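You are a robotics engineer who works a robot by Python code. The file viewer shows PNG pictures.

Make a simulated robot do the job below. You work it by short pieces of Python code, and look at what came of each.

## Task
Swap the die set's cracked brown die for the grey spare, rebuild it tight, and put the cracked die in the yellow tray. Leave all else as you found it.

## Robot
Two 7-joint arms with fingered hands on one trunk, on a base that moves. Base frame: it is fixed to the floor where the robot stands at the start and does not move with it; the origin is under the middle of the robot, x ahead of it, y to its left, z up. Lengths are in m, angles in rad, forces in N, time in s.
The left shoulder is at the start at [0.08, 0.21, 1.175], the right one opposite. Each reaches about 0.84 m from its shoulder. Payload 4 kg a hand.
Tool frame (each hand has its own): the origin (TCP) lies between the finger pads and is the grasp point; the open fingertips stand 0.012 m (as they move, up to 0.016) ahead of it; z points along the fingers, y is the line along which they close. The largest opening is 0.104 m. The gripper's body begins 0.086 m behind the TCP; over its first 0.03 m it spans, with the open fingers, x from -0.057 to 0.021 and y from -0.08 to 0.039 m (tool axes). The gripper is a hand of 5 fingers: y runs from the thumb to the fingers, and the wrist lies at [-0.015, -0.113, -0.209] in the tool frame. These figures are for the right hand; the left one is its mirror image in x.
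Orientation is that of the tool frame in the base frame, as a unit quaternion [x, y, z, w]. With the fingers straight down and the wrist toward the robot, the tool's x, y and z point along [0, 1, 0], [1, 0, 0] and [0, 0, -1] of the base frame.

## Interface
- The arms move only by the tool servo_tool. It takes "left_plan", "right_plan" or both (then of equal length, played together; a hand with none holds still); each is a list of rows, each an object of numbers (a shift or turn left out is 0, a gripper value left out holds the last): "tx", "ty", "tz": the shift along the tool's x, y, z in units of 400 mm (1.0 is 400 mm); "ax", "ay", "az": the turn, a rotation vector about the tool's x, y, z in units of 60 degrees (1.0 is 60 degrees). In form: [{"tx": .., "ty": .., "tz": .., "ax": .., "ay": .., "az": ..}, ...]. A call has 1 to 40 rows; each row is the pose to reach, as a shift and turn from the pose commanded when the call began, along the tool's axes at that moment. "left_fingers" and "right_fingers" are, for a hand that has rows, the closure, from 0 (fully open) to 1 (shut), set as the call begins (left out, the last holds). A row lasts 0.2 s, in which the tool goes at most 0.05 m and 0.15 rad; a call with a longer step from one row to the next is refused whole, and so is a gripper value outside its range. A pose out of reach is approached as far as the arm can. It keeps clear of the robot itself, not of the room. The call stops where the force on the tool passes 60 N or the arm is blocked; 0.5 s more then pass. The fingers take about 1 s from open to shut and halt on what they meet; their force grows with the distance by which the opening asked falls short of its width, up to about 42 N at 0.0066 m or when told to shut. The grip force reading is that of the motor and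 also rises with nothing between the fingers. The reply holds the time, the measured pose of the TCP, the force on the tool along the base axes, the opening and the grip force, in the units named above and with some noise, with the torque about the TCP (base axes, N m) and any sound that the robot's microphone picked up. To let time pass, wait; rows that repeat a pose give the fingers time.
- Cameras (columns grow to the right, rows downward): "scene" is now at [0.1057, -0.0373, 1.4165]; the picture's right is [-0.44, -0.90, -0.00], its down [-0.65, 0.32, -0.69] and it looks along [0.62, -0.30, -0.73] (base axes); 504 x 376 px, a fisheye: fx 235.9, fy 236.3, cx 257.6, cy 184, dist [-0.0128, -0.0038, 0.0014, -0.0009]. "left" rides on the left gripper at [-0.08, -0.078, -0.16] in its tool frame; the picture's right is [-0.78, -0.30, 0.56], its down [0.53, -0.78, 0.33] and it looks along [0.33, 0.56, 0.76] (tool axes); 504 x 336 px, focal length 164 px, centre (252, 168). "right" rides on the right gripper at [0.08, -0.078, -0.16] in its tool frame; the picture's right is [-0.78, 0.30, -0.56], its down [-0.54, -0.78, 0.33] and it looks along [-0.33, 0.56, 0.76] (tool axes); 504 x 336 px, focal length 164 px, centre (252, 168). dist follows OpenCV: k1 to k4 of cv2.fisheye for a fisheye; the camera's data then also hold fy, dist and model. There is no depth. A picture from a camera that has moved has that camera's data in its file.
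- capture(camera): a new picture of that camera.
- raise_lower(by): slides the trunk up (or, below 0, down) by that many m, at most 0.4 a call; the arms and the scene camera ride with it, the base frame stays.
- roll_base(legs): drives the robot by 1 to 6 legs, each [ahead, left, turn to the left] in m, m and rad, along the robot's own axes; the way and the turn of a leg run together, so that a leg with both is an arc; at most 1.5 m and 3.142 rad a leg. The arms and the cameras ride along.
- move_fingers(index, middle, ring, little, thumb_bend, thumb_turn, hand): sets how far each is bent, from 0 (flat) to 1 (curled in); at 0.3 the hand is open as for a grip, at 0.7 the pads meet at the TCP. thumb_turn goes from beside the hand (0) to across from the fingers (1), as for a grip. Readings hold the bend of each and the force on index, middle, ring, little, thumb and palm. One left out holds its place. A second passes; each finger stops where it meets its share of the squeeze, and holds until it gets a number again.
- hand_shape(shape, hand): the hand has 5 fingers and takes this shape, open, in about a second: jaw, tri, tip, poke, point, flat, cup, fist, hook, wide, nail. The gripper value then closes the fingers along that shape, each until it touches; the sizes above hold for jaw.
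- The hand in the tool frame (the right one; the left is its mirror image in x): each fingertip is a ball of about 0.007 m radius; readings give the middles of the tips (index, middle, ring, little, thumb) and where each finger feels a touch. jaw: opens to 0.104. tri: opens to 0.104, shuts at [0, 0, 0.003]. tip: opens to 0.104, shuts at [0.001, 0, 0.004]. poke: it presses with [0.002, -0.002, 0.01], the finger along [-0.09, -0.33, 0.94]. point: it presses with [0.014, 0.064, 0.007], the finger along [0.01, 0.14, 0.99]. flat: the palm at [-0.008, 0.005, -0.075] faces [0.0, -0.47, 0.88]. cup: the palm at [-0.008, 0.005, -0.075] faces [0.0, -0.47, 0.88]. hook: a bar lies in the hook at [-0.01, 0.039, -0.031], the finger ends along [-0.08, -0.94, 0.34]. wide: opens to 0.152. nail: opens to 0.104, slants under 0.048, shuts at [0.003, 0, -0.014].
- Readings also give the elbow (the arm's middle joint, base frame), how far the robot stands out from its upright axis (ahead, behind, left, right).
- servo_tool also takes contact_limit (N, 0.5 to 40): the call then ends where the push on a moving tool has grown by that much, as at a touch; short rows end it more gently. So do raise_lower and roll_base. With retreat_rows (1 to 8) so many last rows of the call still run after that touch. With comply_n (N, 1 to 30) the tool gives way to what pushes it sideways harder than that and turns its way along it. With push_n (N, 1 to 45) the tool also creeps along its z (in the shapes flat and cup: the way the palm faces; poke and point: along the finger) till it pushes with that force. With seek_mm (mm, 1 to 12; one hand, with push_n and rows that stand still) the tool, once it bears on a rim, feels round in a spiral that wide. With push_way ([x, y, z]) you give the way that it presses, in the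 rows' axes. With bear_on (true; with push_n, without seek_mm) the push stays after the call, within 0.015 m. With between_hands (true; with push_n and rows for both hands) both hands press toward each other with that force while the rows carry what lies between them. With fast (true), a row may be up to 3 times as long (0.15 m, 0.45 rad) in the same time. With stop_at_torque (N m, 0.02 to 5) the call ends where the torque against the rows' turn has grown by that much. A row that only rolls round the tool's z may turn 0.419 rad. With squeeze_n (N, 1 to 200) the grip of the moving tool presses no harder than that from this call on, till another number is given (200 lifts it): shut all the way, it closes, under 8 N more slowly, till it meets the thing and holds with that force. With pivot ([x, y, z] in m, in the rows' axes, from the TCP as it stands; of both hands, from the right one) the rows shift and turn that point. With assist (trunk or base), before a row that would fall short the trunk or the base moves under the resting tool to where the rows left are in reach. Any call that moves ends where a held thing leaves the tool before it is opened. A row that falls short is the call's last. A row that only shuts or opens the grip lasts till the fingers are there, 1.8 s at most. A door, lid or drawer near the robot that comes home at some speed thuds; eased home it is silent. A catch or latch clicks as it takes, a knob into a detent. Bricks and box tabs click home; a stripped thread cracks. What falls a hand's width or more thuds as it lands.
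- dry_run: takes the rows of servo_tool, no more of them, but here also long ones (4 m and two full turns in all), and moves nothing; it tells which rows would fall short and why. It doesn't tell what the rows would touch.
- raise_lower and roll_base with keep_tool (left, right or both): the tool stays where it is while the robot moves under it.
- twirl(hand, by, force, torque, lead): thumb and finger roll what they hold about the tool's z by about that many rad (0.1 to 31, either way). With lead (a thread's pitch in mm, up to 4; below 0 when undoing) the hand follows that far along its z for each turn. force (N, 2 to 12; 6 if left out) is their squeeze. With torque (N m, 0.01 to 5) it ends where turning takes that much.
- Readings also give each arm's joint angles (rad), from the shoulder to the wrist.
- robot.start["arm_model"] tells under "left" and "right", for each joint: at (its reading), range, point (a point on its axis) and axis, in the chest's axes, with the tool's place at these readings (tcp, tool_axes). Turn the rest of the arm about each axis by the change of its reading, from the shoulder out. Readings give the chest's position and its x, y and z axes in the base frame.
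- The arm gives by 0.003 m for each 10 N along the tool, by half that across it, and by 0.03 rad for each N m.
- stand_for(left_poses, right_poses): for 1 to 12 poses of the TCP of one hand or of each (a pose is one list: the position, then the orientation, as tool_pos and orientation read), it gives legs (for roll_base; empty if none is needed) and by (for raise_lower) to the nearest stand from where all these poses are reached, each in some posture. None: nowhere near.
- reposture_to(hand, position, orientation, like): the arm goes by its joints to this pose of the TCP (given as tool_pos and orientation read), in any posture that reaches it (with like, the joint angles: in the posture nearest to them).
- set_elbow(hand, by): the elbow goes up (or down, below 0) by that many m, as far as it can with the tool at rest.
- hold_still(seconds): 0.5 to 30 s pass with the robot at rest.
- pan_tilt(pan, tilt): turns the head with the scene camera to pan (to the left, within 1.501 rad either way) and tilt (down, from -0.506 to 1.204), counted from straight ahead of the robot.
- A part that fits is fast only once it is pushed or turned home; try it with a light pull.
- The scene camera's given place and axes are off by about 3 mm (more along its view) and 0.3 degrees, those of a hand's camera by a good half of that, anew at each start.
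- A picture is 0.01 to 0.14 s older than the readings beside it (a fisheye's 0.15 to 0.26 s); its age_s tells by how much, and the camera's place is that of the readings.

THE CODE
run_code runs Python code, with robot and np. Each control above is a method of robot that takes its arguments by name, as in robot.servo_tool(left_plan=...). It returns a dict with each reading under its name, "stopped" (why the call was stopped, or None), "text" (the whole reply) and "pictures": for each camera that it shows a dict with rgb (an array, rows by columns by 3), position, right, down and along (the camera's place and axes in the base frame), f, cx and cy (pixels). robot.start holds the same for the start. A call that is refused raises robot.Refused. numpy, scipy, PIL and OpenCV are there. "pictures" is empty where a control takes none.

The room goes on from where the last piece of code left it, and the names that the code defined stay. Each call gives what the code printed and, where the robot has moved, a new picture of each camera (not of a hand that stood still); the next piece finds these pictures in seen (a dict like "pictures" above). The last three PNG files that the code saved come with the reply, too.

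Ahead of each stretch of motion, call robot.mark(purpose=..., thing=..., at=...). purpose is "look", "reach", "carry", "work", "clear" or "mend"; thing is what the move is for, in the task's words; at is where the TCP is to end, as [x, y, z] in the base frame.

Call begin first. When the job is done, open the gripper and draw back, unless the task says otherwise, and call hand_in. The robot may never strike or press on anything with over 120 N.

Request:
begin()

```text
The code runs in /workdir/runs/start0.
time_s: 0.0
left_tool_pos: [0.5925, 0.0059, 1.0388]
left_orientation: [0.707, 0.707, 0.0, -0.001]
left_force: [1.0, 0.8, -0.4]
left_moment: [0.01, -0.01, -0.01]
left_gripper_width: 0.1037
left_grasp_force: 0.0
left_shape: jaw
left_bend: [0.3, 0.3, 0.3, 0.3, 0.3, 0.97]
left_finger forces: [0.0, 0.0, 0.0, 0.0, 0.1, 0.1]
left_fingertips: [[-0.006, 0.0583, 0.0031], [0.0109, 0.0586, 0.0037], [0.0287, 0.0601, -0.0006], [0.0428, 0.0567, -0.0188], [-0.0006, -0.0588, 0.0019]]
left_joint angles: [-0.459, 1.068, 0.028, 1.347, -0.29, -1.803, 0.281]
left_elbow: [0.308, 0.0987, 1.0164]
right_tool_pos: [0.4174, -0.4202, 1.1001]
right_orientation: [0.707, 0.707, 0.0, -0.001]
right_force: [-0.4, 0.2, -0.1]
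right_moment: [-0.02, 0.0, 0.01]
right_gripper_width: 0.1037
right_grasp_force: 0.0
right_shape: jaw
right_bend: [0.3, 0.3, 0.3, 0.3, 0.3, 0.97]
right_finger forces: [0.1, 0.0, 0.0, 0.0, 0.0, 0.0]
right_fingertips: [[0.0062, 0.0582, 0.0029], [-0.0109, 0.0593, 0.0044], [-0.0282, 0.059, -0.0004], [-0.0433, 0.0573, -0.0182], [-0.0007, -0.0586, 0.002]]
right_joint angles: [1.192, 1.171, -0.473, 1.796, 1.073, -2.014, 0.044]
right_elbow: [0.1689, -0.4632, 1.0416]
trunk travel left (down, up): [-0.55, 0.29]
robot x, y, heading: [0.002, 0.0003, -0.003]
stands out: [0.668, 0.27, 0.295, 0.532]
chest position: [0.0034, -0.0014, 1.1744]
chest axes: [[1.0, 0.0, -0.0026], [0.0, 1.0, 0.0016], [0.0026, -0.0016, 1.0]]
head pan, tilt: [-0.452, 0.812]
at 0 s; pictures: scene, right, left
```

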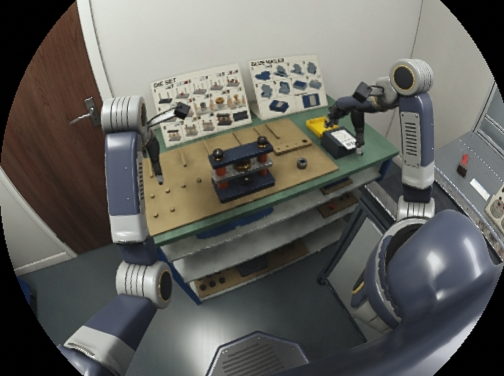

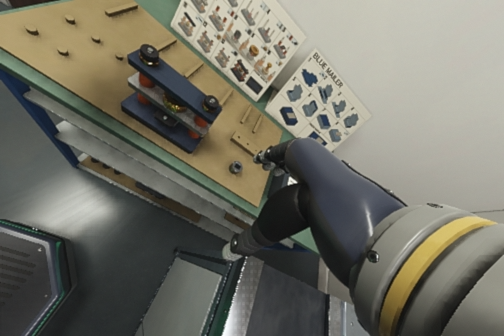

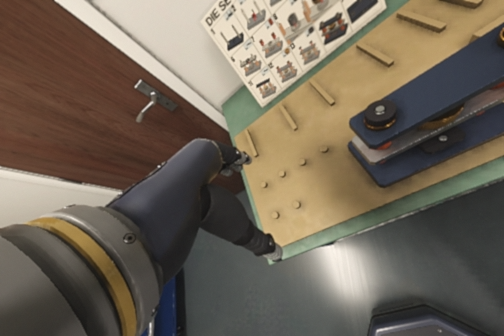

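```python
import cv2, json
from PIL import Image
print(robot.start.keys())
for k,v in robot.start['pictures'].items():
    print(k, {a:(b if a!='rgb' else b.shape) for a,b in v.items()})
print(json.dumps(robot.start['arm_model']))
def up(rgb, box, s, name):
    x0,y0,x1,y1=box
    im=Image.fromarray(np.asarray(rgb)[y0:y1,x0:x1].astype(np.uint8)).resize(((x1-x0)*s,(y1-y0)*s),Image.LANCZOS)
    im.save(name)
P=robot.start['pictures']
up(P['scene']['rgb'],(130,40,400,260),5,'a.png')
up(P['right']['rgb'],(90,0,380,200),5,'b.png')
up(P['left']['rgb'],(190,0,504,230),4,'c.png')
```

```text
dict_keys(['stopped', 'text', 'time_s', 'left_tool_pos', 'left_orientation', 'left_force', 'left_moment', 'left_gripper_width', 'left_grasp_force', 'left_shape', 'left_bend', 'left_finger forces', 'left_fingertips', 'left_joint angles', 'left_elbow', 'right_tool_pos', 'right_orientation', 'right_force', 'right_moment', 'right_gripper_width', 'right_grasp_force', 'right_shape', 'right_bend', 'right_finger forces', 'right_fingertips', 'right_joint angles', 'right_elbow', 'trunk travel left (down, up)', 'robot x, y, heading', 'stands out', 'chest position', 'chest axes', 'head pan, tilt', 'pictures', 'arm_model'])
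scene {'position': array([ 0.1057, -0.0373,  1.4165]), 'right': array([-4.373e-01, -8.993e-01, -3.000e-04]), 'down': array([-0.6538,  0.3181, -0.6866]), 'along': array([ 0.6175, -0.3   , -0.7271]), 'f': 235.9, 'cx': 257.6, 'cy': 184.0, 'fy': 236.3, 'dist': array([-0.0128, -0.0038,  0.0014, -0.0009]), 'model': 'fisheye', 'age_s': 0.167, 'rgb': (376, 504, 3)}
right {'position': array([ 0.3385, -0.3408,  1.2601]), 'right': array([ 0.2971, -0.7773,  0.5546]), 'down': array([-0.7769, -0.5345, -0.3328]), 'along': array([ 0.5551, -0.3319, -0.7626]), 'f': 163.6, 'cx': 252.0, 'cy': 168.0, 'age_s': 0.049, 'rgb': (336, 504, 3)}
left {'position': array([ 0.5157, -0.0734,  1.2004]), 'right': array([-0.2972, -0.7757, -0.5568]), 'down': array([-0.7775,  0.5351, -0.3305]), 'along': array([ 0.5543,  0.3347, -0.7621]), 'f': 163.6, 'cx': 252.0, 'cy': 168.0, 'age_s': 0.031, 'rgb': (336, 504, 3)}
{"left": {"at": [-0.45885, 1.06797, 0.02775, 1.3467, -0.29042, -1.80223, 0.28152], "range": [[-1.8675, 1.8675], [-1.15192, 2.16421], [-2.56563, 2.56563], [0.03491, 2.56563], [-2.86234, 2.86234], [-2.00713, 2.00713], [-3.00197, 3.00197]], "point": [[0.0768, 0.2119, 0.07], [0.0769, 0.2118, 0.0], [0.1478, 0.1768, -0.0432], [0.3042, 0.0989, -0.1614], [0.3489, 0.0799, -0.0762], [0.4725, 0.025, 0.0765], [0.5149, 0.0249, 0.0208]], "axis": [[-0.0026, 0.0016, 1.0], [-0.4429, -0.8966, 0.0003], [-0.7868, 0.3888, 0.4793], [-0.4308, -0.9021, 0.0246], [-0.6058, 0.2689, -0.7488], [-0.2212, -0.961, -0.1661], [-0.605, 0.0017, 0.7962]], "slides": [false, false, false, false, false, false, false], "tcp": [0.5868, 0.0096, -0.1322], "tool_axes": [[0.0, 1.0, -0.0021], [1.0, 0.0, 0.004], [0.004, -0.0021, -1.0]]}, "right": {"at": [1.19206, 1.17042, -0.47211, 1.79525, 1.07303, -2.01411, 0.04433], "range": [[-1.8675, 1.8675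], [-1.15192, 2.16421], [-2.56563, 2.56563], [0.03491, 2.56563], [-2.86234, 2.86234], [-2.00713, 2.00713], [-3.00197, 3.00197]], "point": [[0.0768, -0.2081, 0.0706], [0.0769, -0.2082, 0.0006], [0.1077, -0.2852, -0.0343], [0.1684, -0.462, -0.1321], [0.2034, -0.4406, -0.043], [0.297, -0.4322, 0.1381], [0.3394, -0.4322, 0.0823]], "axis": [[0.0026, -0.0016, -1.0], [-0.9291, -0.3698, -0.0018], [0.3416, -0.8562, -0.3876], [-0.763, -0.4934, 0.4176], [0.459, 0.0414, 0.8875], [0.0356, -0.999, 0.0282], [0.6051, -0.0009, -0.7962]], "slides": [false, false, false, false, false, false, false], "tcp": [0.4113, -0.4174, -0.0707], "tool_axes": [[-0.0003, 1.0, -0.0014], [1.0, 0.0003, 0.0041], [0.0041, -0.0014, -1.0]]}}
at 0 s; pictures: a.png, b.png, c.png
```

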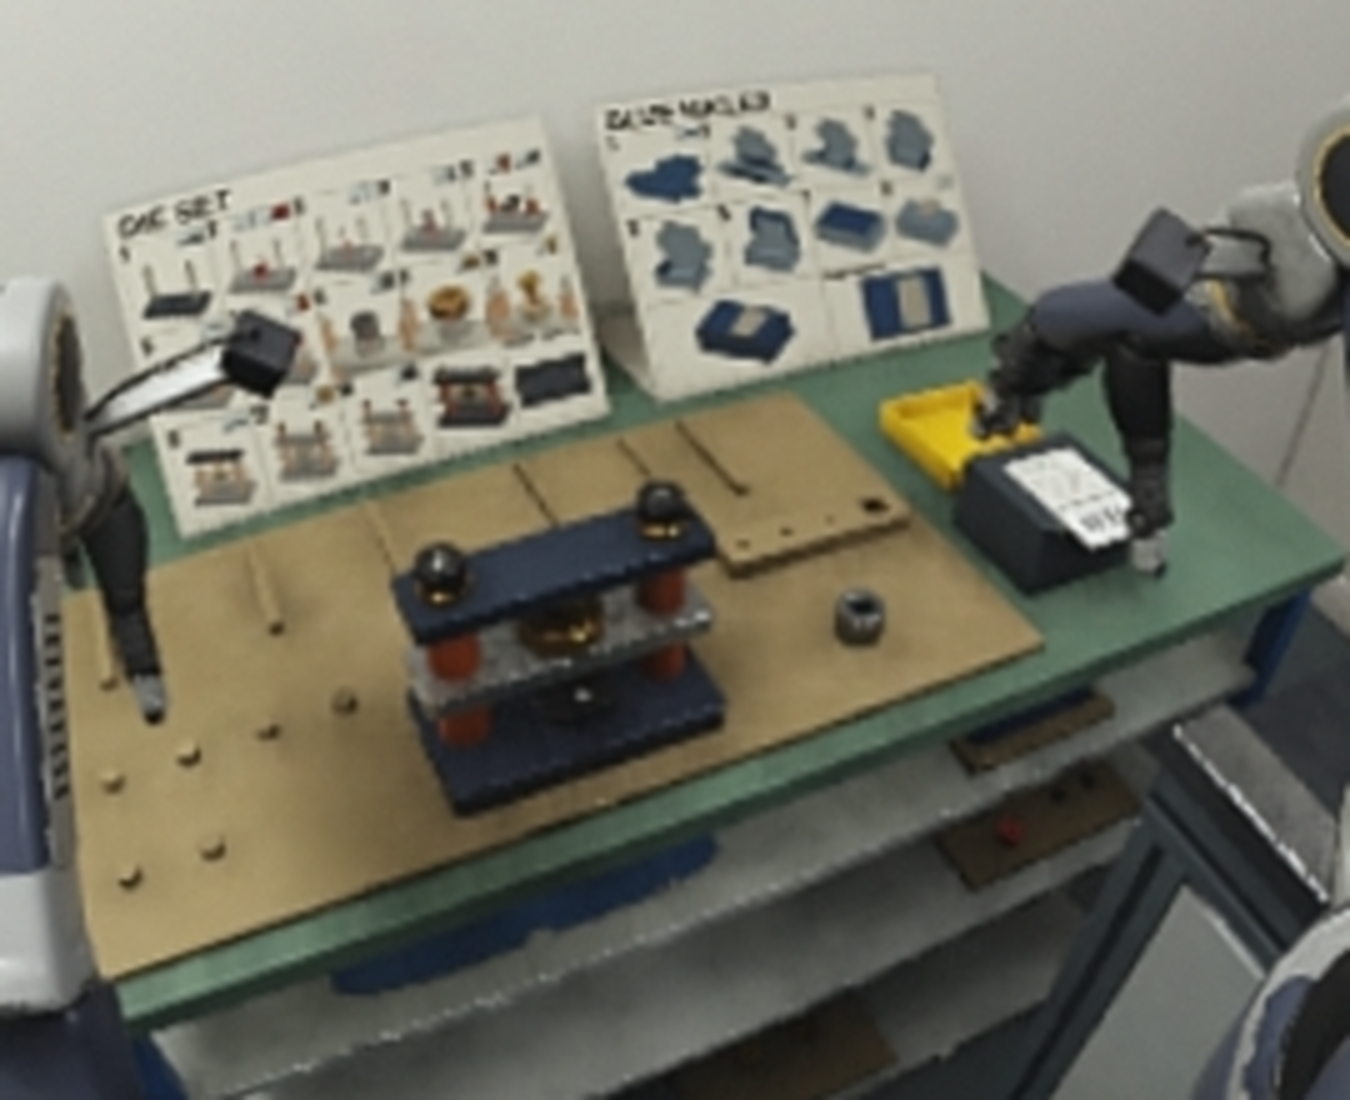

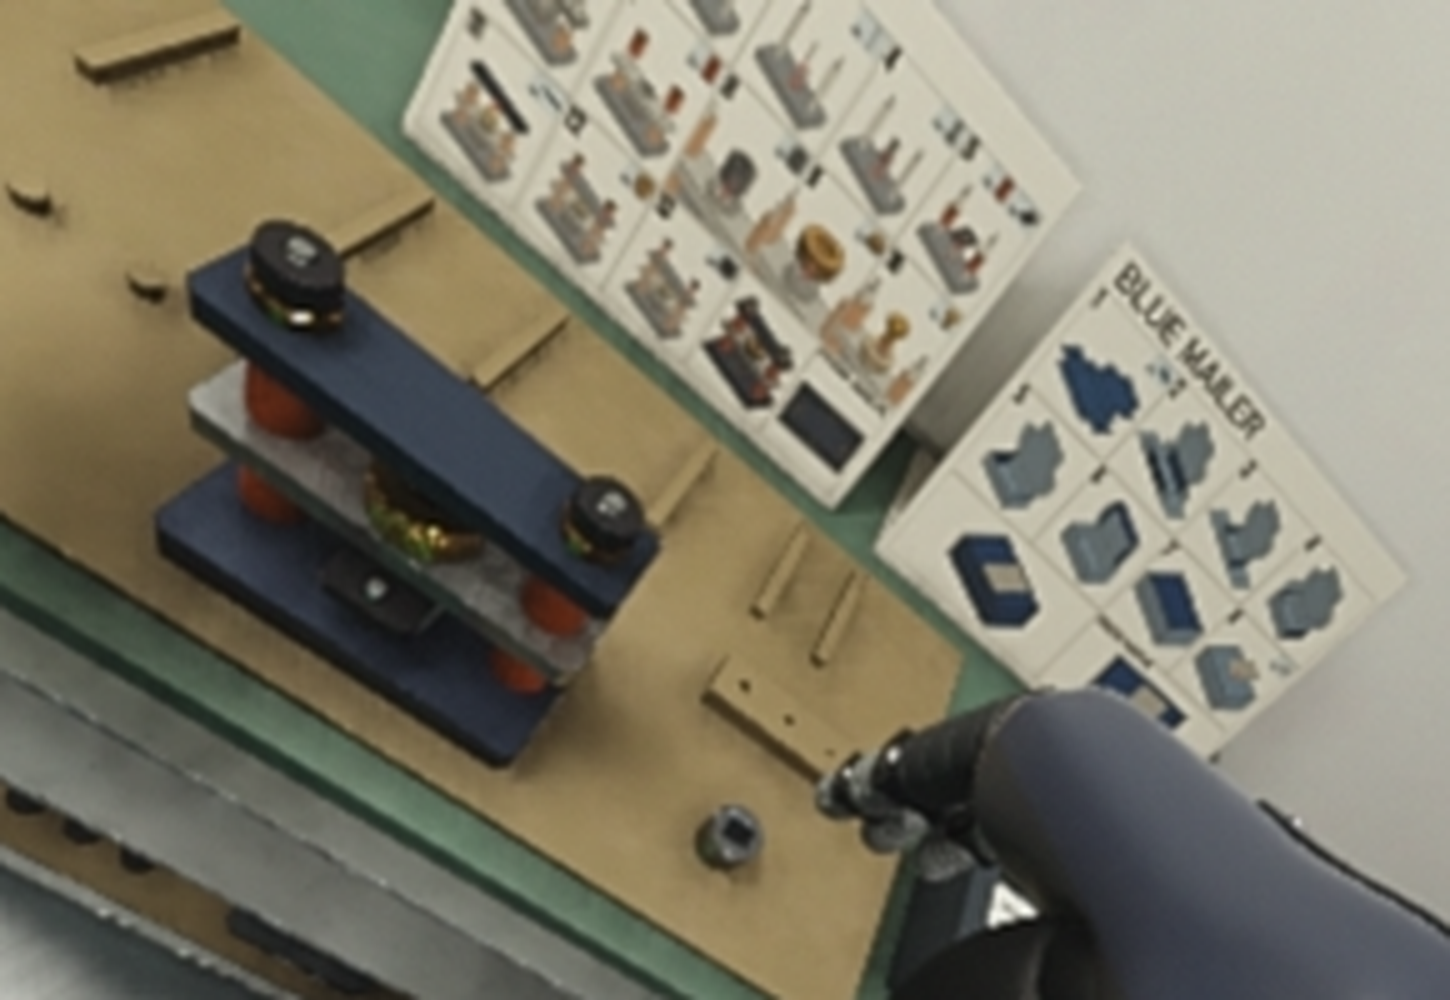

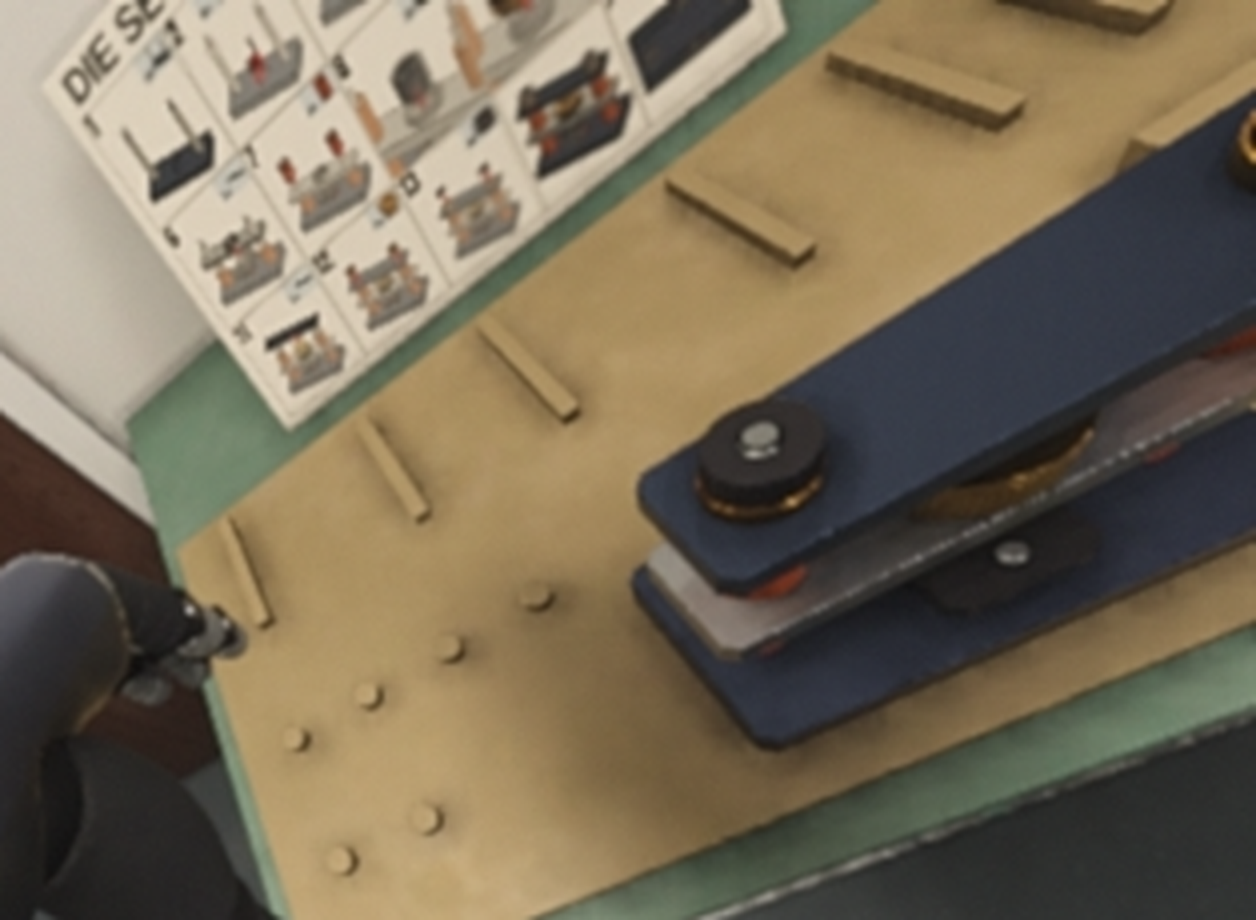

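```python
from scipy.spatial.transform import Rotation as Rot
from scipy.optimize import least_squares
def camR(c): return np.stack([c['right'],c['down'],c['along']],axis=1)
def ray(c,u,v):
    x=(u-c['cx'])/c['f']; y=(v-c['cy'])/c.get('fy',c['f'])
    if c.get('model')=='fisheye':
        td=np.hypot(x,y); k=c['dist']; t=td
        for _ in range(10):
            t=td/(1+k[0]*t**2+k[1]*t**4+k[2]*t**6+k[3]*t**8)
        s=np.sin(t)/max(td,1e-9); d=np.array([x*s,y*s,np.cos(t)])
    else:
        d=np.array([x,y,1.]); d/=np.linalg.norm(d)
    return camR(c)@d
def proj(c,p):
    p=np.asarray(p,float); q=(p-c['position'])@camR(c)
    if c.get('model')=='fisheye':
        r=np.hypot(q[...,0],q[...,1]); t=np.arctan2(r,q[...,2]); k=c['dist']
        td=t*(1+k[0]*t**2+k[1]*t**4+k[2]*t**6+k[3]*t**8); s=td/np.maximum(r,1e-9)
        return np.stack([c['cx']+c['f']*q[...,0]*s,c['cy']+c['fy']*q[...,1]*s],-1)
    return np.stack([c['cx']+c['f']*q[...,0]/q[...,2],c['cy']+c['f']*q[...,1]/q[...,2]],-1)
def onz(c,u,v,z):
    d=ray(c,u,v); return c['position']+d*(z-c['position'][2])/d[2]
def tri(obs):
    A=np.zeros((3,3)); b=np.zeros(3)
    for c,u,v in obs:
        d=ray(c,u,v); M=np.eye(3)-np.outer(d,d); A+=M; b+=M@c['position']
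    p=np.linalg.solve(A,b)
    return p,[np.round(proj(c,p)-[u,v],1) for c,u,v in obs]
def avg(cam,n=8):
    ps=[robot.capture(camera=cam)['pictures'][cam] for _ in range(n)]
    c=dict(ps[-1]); c['rgb']=np.mean([p['rgb'].astype(float) for p in ps],0)
    for k in ['position','right','down','along']: c[k]=np.mean([p[k] for p in ps],0)
    return c
S0=avg('scene'); R0=avg('right'); L0=avg('left')
def uv(box,s,X,Y): return (box[0]+(X+0.5)/s-0.5, box[1]+(Y+0.5)/s-0.5)
bs=(130,40); br=(90,0); bl=(190,0)
def s_(X,Y): return (S0,)+uv(bs,5,X,Y)
def r_(X,Y): return (R0,)+uv(br,5,X,Y)
def l_(X,Y): return (L0,)+uv(bl,4,X,Y)
np.set_printoptions(precision=4,suppress=True,linewidth=160)
print('postL',tri([s_(440,562),r_(299,248),l_(760,436)]))
print('postR',tri([s_(661,492),r_(611,502)]))
print('spare',tri([s_(861,603),r_(738,826)]))
print('card BL',tri([s_(186,540),r_(405,132),l_(290,430)]))
print('card BR',tri([s_(610,415),r_(835,508),l_(787,32)]))
print('card TR',tri([s_(541,118),r_(1083,187)]))
print('card TL',tri([s_(102,212),l_(42,85)]))
print('peg1',tri([s_(344,697),r_(147,280),l_(537,595)]))
print('peg2',tri([s_(268,724),r_(28,192),l_(450,646)]))
print('board far right',tri([s_(790,390),r_(963,655)]))
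print('pin',tri([s_(583,695),r_(375,588),l_(1012,550)]))
```

```text
postL (array([ 0.6377, -0.1666,  0.984 ]), [array([0.4, 0.6]), array([ 0.1, -1.1]), array([-0.4, -0.1])])
postR (array([ 0.6331, -0.3105,  0.9881]), [array([0.7, 1.4]), array([ 0.8, -2.1])])
spare (array([ 0.6102, -0.4637,  0.8615]), [array([0.7, 0.5]), array([ 0., -1.])])
card BL (array([ 1.0064, -0.0212,  0.8004]), [array([0.2, 0.7]), array([ 0.3, -0.7]), array([-0.1, -0.1])])
card BR (array([ 0.9923, -0.4393,  0.8082]), [array([0.6, 1.1]), array([-0.1, -0.6]), array([-0.5, -1.8])])
card TR (array([ 1.1681, -0.4466,  1.0613]), [array([-0.1,  0.9]), array([ 1. , -0.9])])
card TL (array([ 1.2694, -0.0187,  1.0394]), [array([-0.2,  0.1]), array([ 0.1, -0.3])])
peg1 (array([ 0.6689, -0.0921,  0.886 ]), [array([-1.3, -1.6]), array([4.8, 0.1]), array([2.2, 6.6])])
peg2 (array([ 0.6703, -0.0415,  0.8848]), [array([-0.7, -2.1]), array([5.9, 0.8]), array([0.9, 7.4])])
board far right (array([ 0.9265, -0.6009,  0.8316]), [array([0.7, 1.1]), array([ 0.6, -1.4])])
pin (array([ 0.6021, -0.2382,  0.8712]), [array([0.2, 1.1]), array([ 0.5, -1.3]), array([ 1.1, -0.4])])
at 0 s; pictures: none, as the robot has not moved
```

```python
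def warp(c,o,ex,ey,W,H,interp=cv2.INTER_CUBIC):
    jj,ii=np.meshgrid(np.arange(W),np.arange(H))
    p=np.asarray(o)+jj[...,None]*np.asarray(ex)+ii[...,None]*np.asarray(ey)
    q=proj(c,p).astype(np.float32)
    return np.clip(cv2.remap(np.asarray(c['rgb']).astype(np.float32),q[...,0],q[...,1],interp),0,255).astype(np.uint8)
def ortho(c,z,x0,x1,y0,y1,res,grid=0.05):
    W=int(round((y1-y0)/res)); H=int(round((x1-x0)/res))
    im=warp(c,[x1,y1,z],[0,-res,0],[-res,0,0],W,H).copy()
    if grid:
        for x in np.arange(np.ceil(x0/grid)*grid,x1,grid):
            i=int(round((x1-x)/res)); cv2.line(im,(0,i),(8,i),(255,255,0),1); cv2.putText(im,'%.3f'%x,(10,i+4),0,0.4,(255,255,0),1)
            for y in np.arange(np.ceil(y0/grid)*grid,y1,grid):
                j=int(round((y1-y)/res)); cv2.drawMarker(im,(j,i),(0,255,255),cv2.MARKER_CROSS,5,1)
        for y in np.arange(np.ceil(y0/grid)*grid,y1,grid):
            j=int(round((y1-y)/res)); cv2.line(im,(j,0),(j,8),(255,255,0),1); cv2.putText(im,'%.3f'%y,(j-20,20),0,0.4,(255,255,0),1)
    return im
def save(im,n): Image.fromarray(np.clip(im,0,255).astype(np.uint8)).save(n)
for n,c in (('a.png',S0),('b.png',R0),('c.png',L0)):
    save(ortho(c,0.83,0.45,1.05,-0.85,0.25,0.0008),n)
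```

```text
at 0 s; pictures: a.png, b.png, c.png
```

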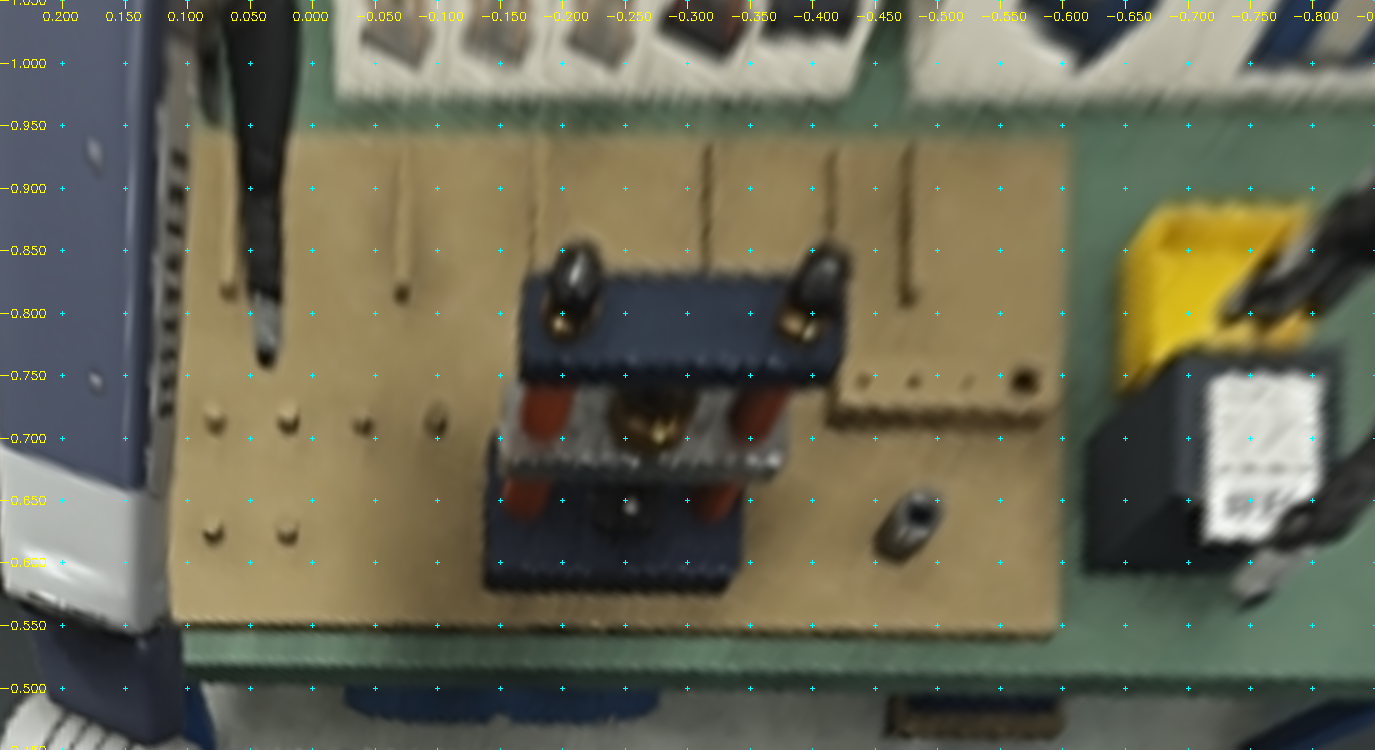

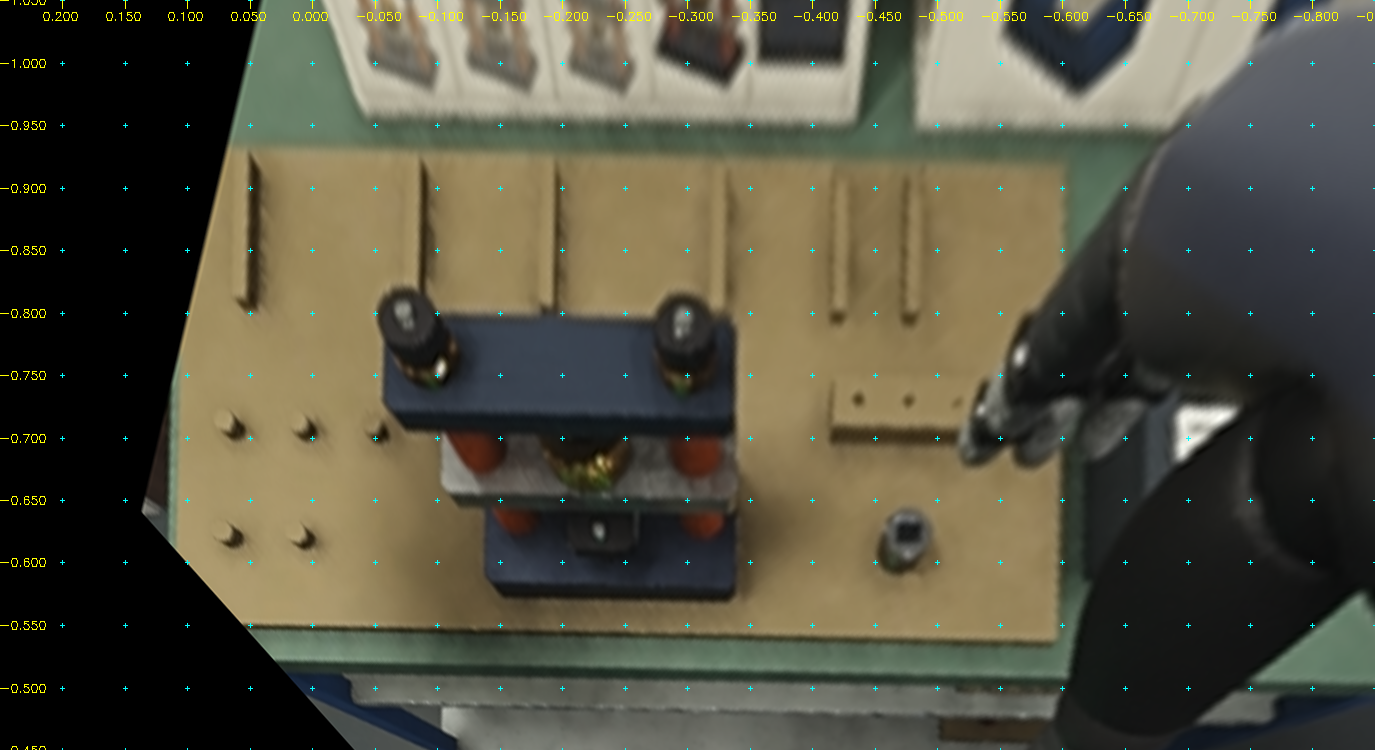

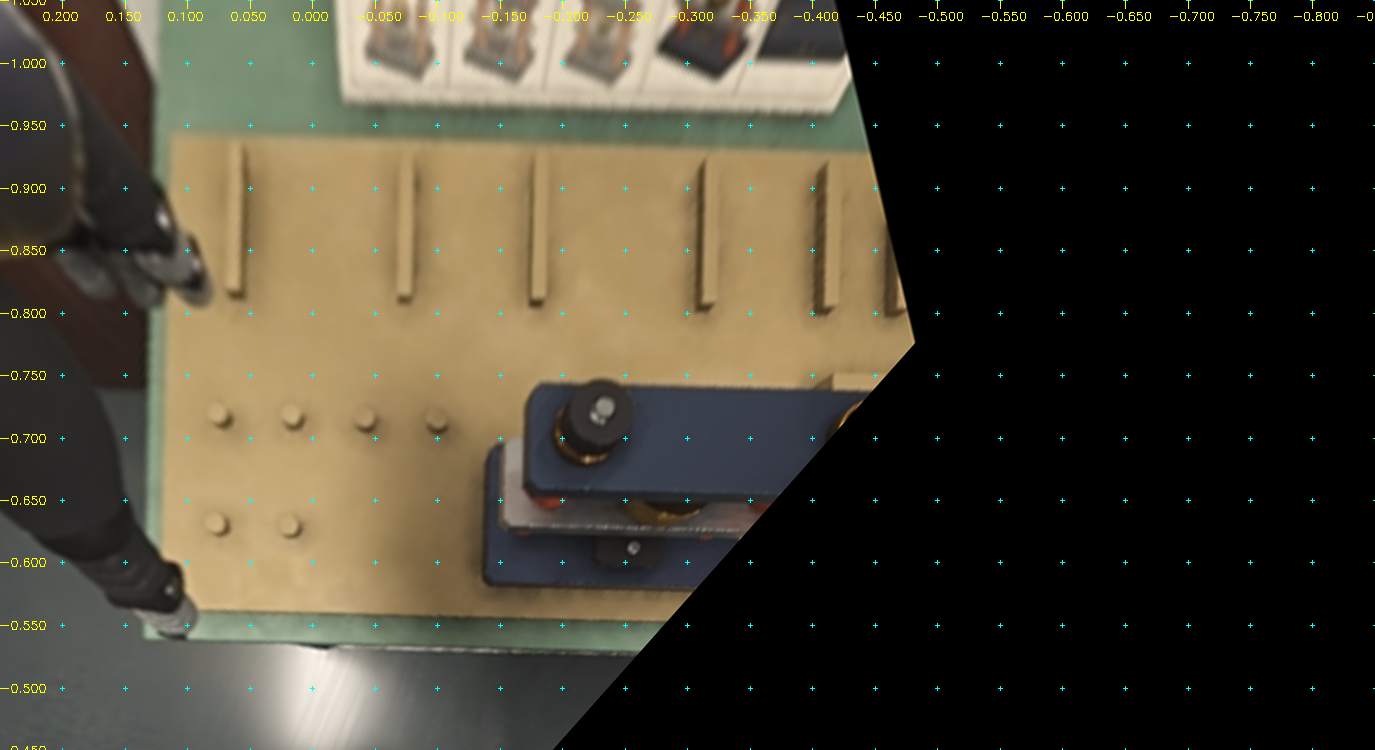

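```python
def rect(c,corners,W,H,name):
    src=np.float32(corners); dst=np.float32([[0,0],[W,0],[W,H],[0,H]])
    M=cv2.getPerspectiveTransform(dst,src)
    im=cv2.warpPerspective(np.asarray(c['rgb']).astype(np.float32),M,(W,H),flags=cv2.INTER_LANCZOS4|cv2.WARP_INVERSE_MAP)
    save(im,name)
BL=onz(L0,*l_(290,430)[1:],0.825); BR=onz(R0,*r_(835,508)[1:],0.825); print(BL,BR)
TL=np.array([1.17,-0.02,1.06]); TR=np.array([1.165,-0.446,1.06])
TLl=onz(L0,*l_(42,85)[1:],1.06); print(TLl)
BL=np.array([0.975,-0.022,0.825]); ex=np.array([-0.008,-0.412,0])/1400; ey=-(np.array([0.14,0,0.235]))/1000
for n,c in (('a.png',S0),('b.png',R0),('c.png',L0)):
    save(warp(c,BL-ey*1050-ex*30,ex,ey,1500,1100,cv2.INTER_LANCZOS4),n)
```

```text
[ 0.9756 -0.0246  0.825 ] [ 0.9655 -0.4373  0.825 ]
[ 1.172 -0.025  1.06 ]
at 0 s; pictures: a.png, b.png, c.png
```

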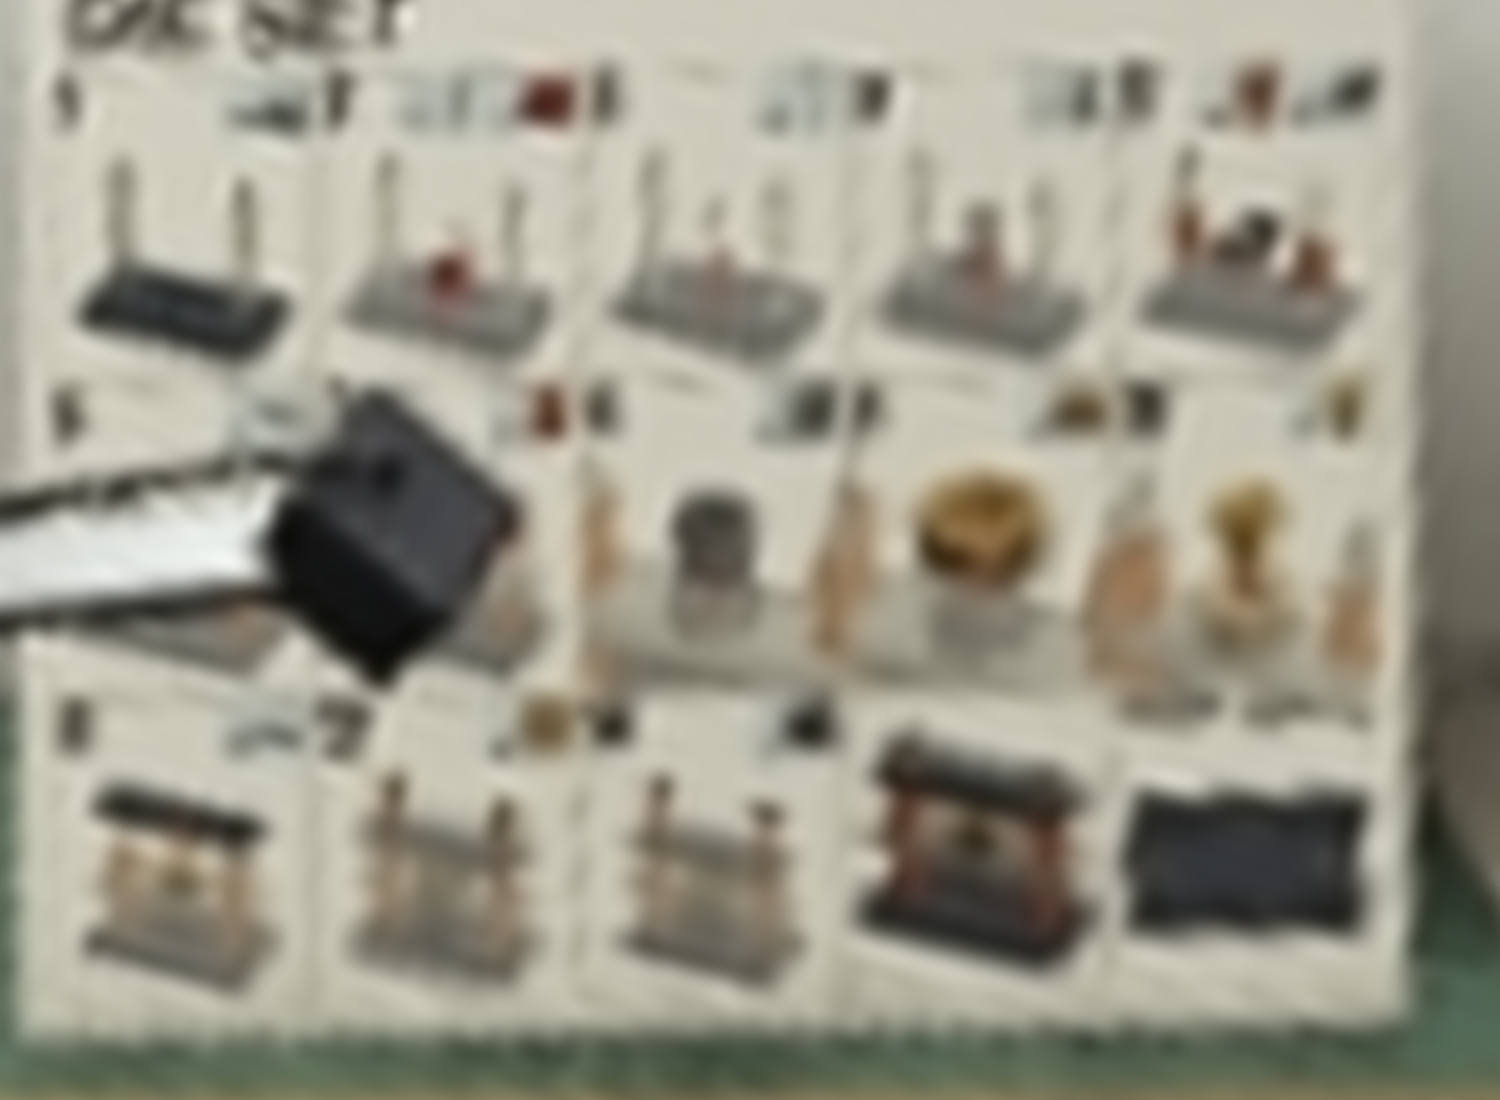

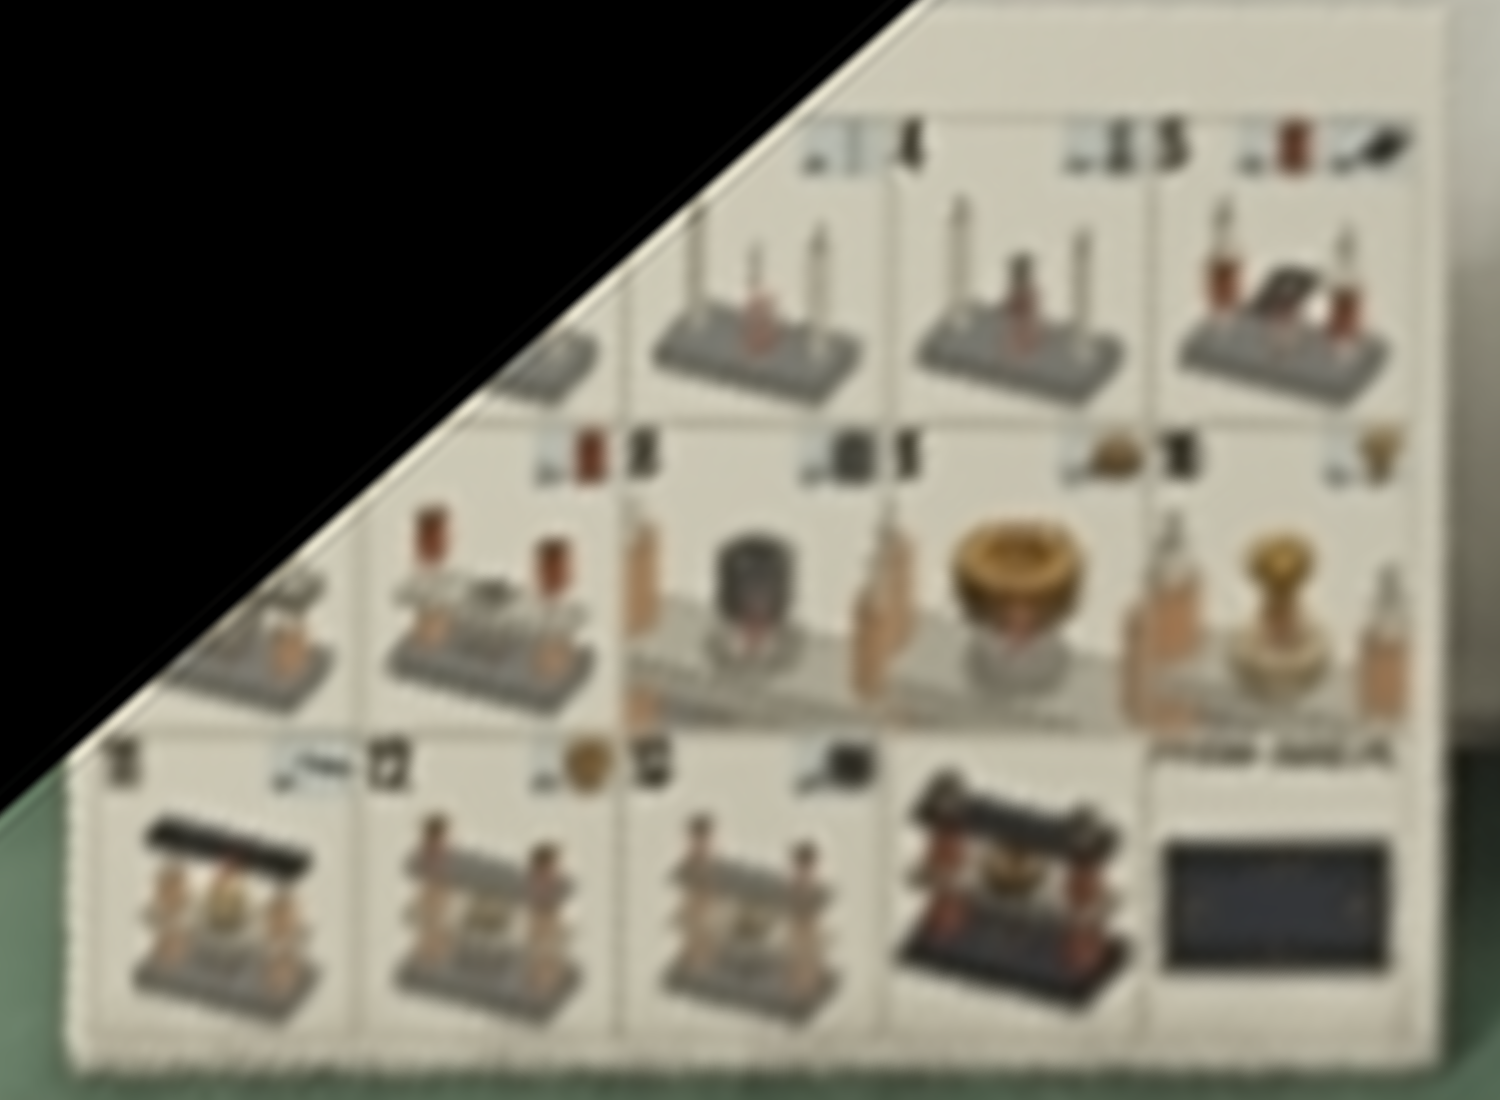

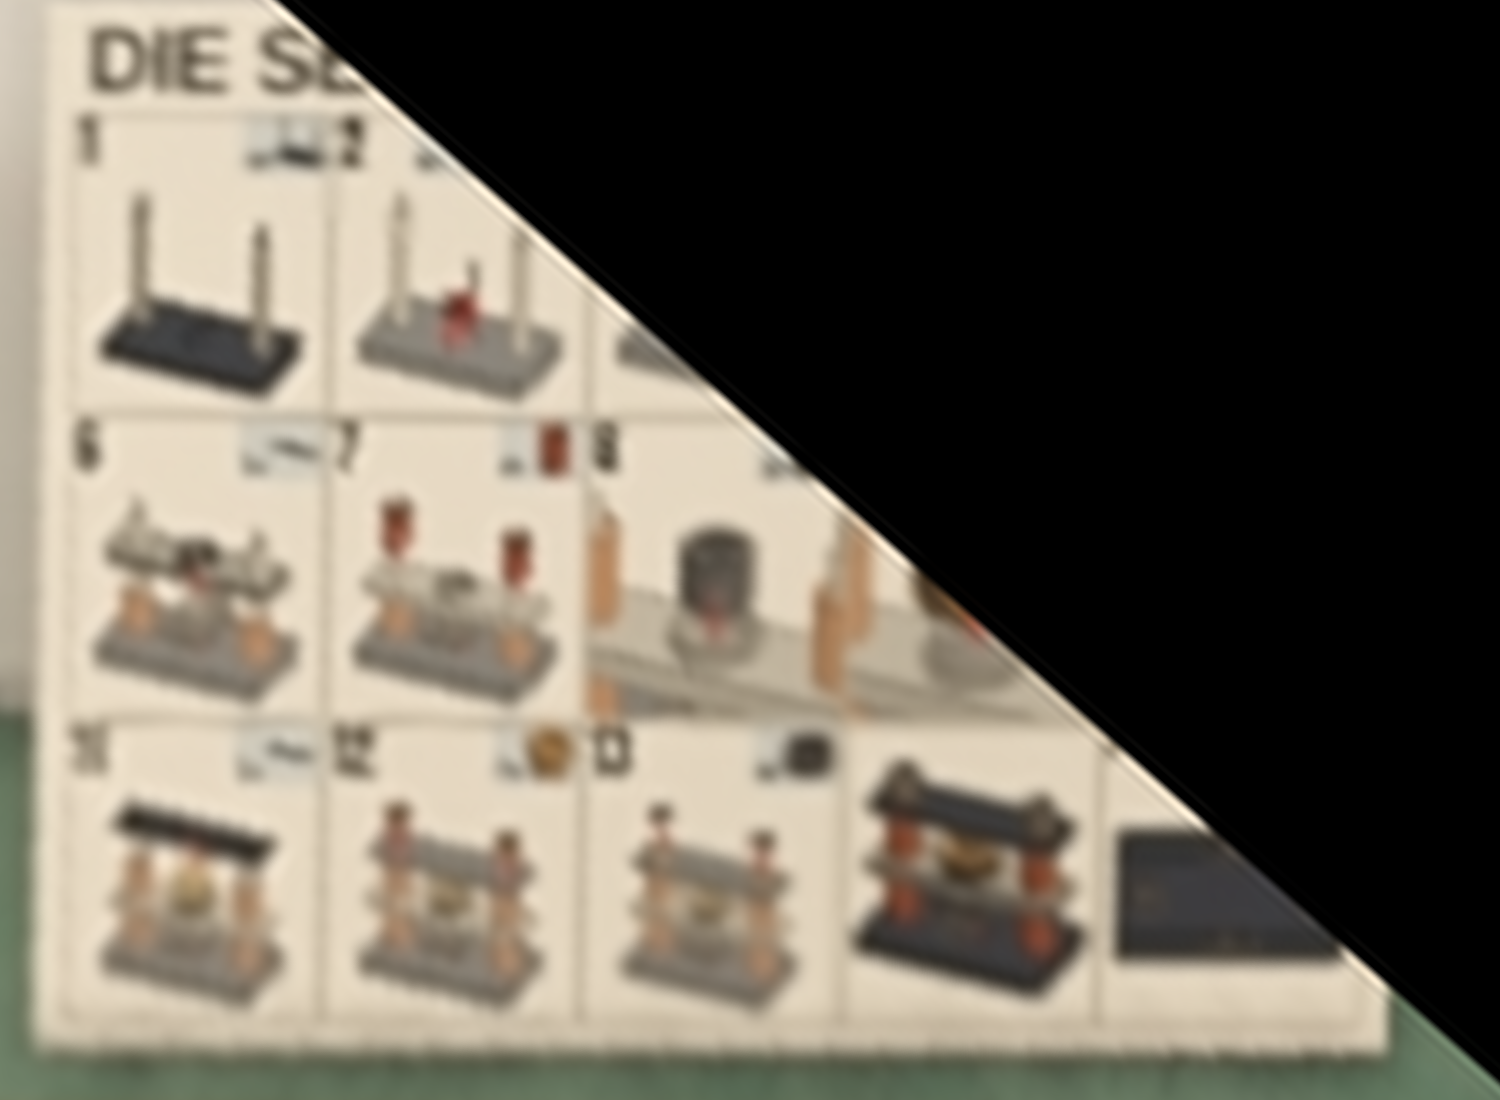

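```python
def view(c,center,half,name=None,N=1000,upv=(0,0,1)):
    # virtual upright pinhole view about a 3d point, half = half width in m at that point
    center=np.asarray(center,float); a=center-c['position']; a/=np.linalg.norm(a)
    r=np.cross(a,upv); r/=np.linalg.norm(r); d=np.cross(a,r); s=2*half/N
    im=warp(c,center-r*half-d*half,r*s,d*s,N,N,cv2.INTER_LANCZOS4)
    dist=np.linalg.norm(center-c['position'])
    vc=dict(position=c['position'],right=r,down=d,along=a,f=dist/s,cx=N/2,cy=N/2,rgb=im)
    if name: save(im,name)
    return vc
def gam(im,g=0.7): return 255*(np.clip(im,0,255)/255.)**g
v=view(R0,[0.635,-0.238,0.91],0.13); save(gam(v['rgb']),'a.png')
v1=view(R0,[0.61,-0.464,0.85],0.04,N=600); v2=view(S0,[0.61,-0.464,0.85],0.04,N=600)
save(np.hstack([gam(v1['rgb']),gam(v2['rgb'])]),'b.png')
up(gam(S0['rgb'],0.7),(0,0,504,376),3,'c.png')
```

```text
at 0 s; pictures: a.png, b.png, c.png
```

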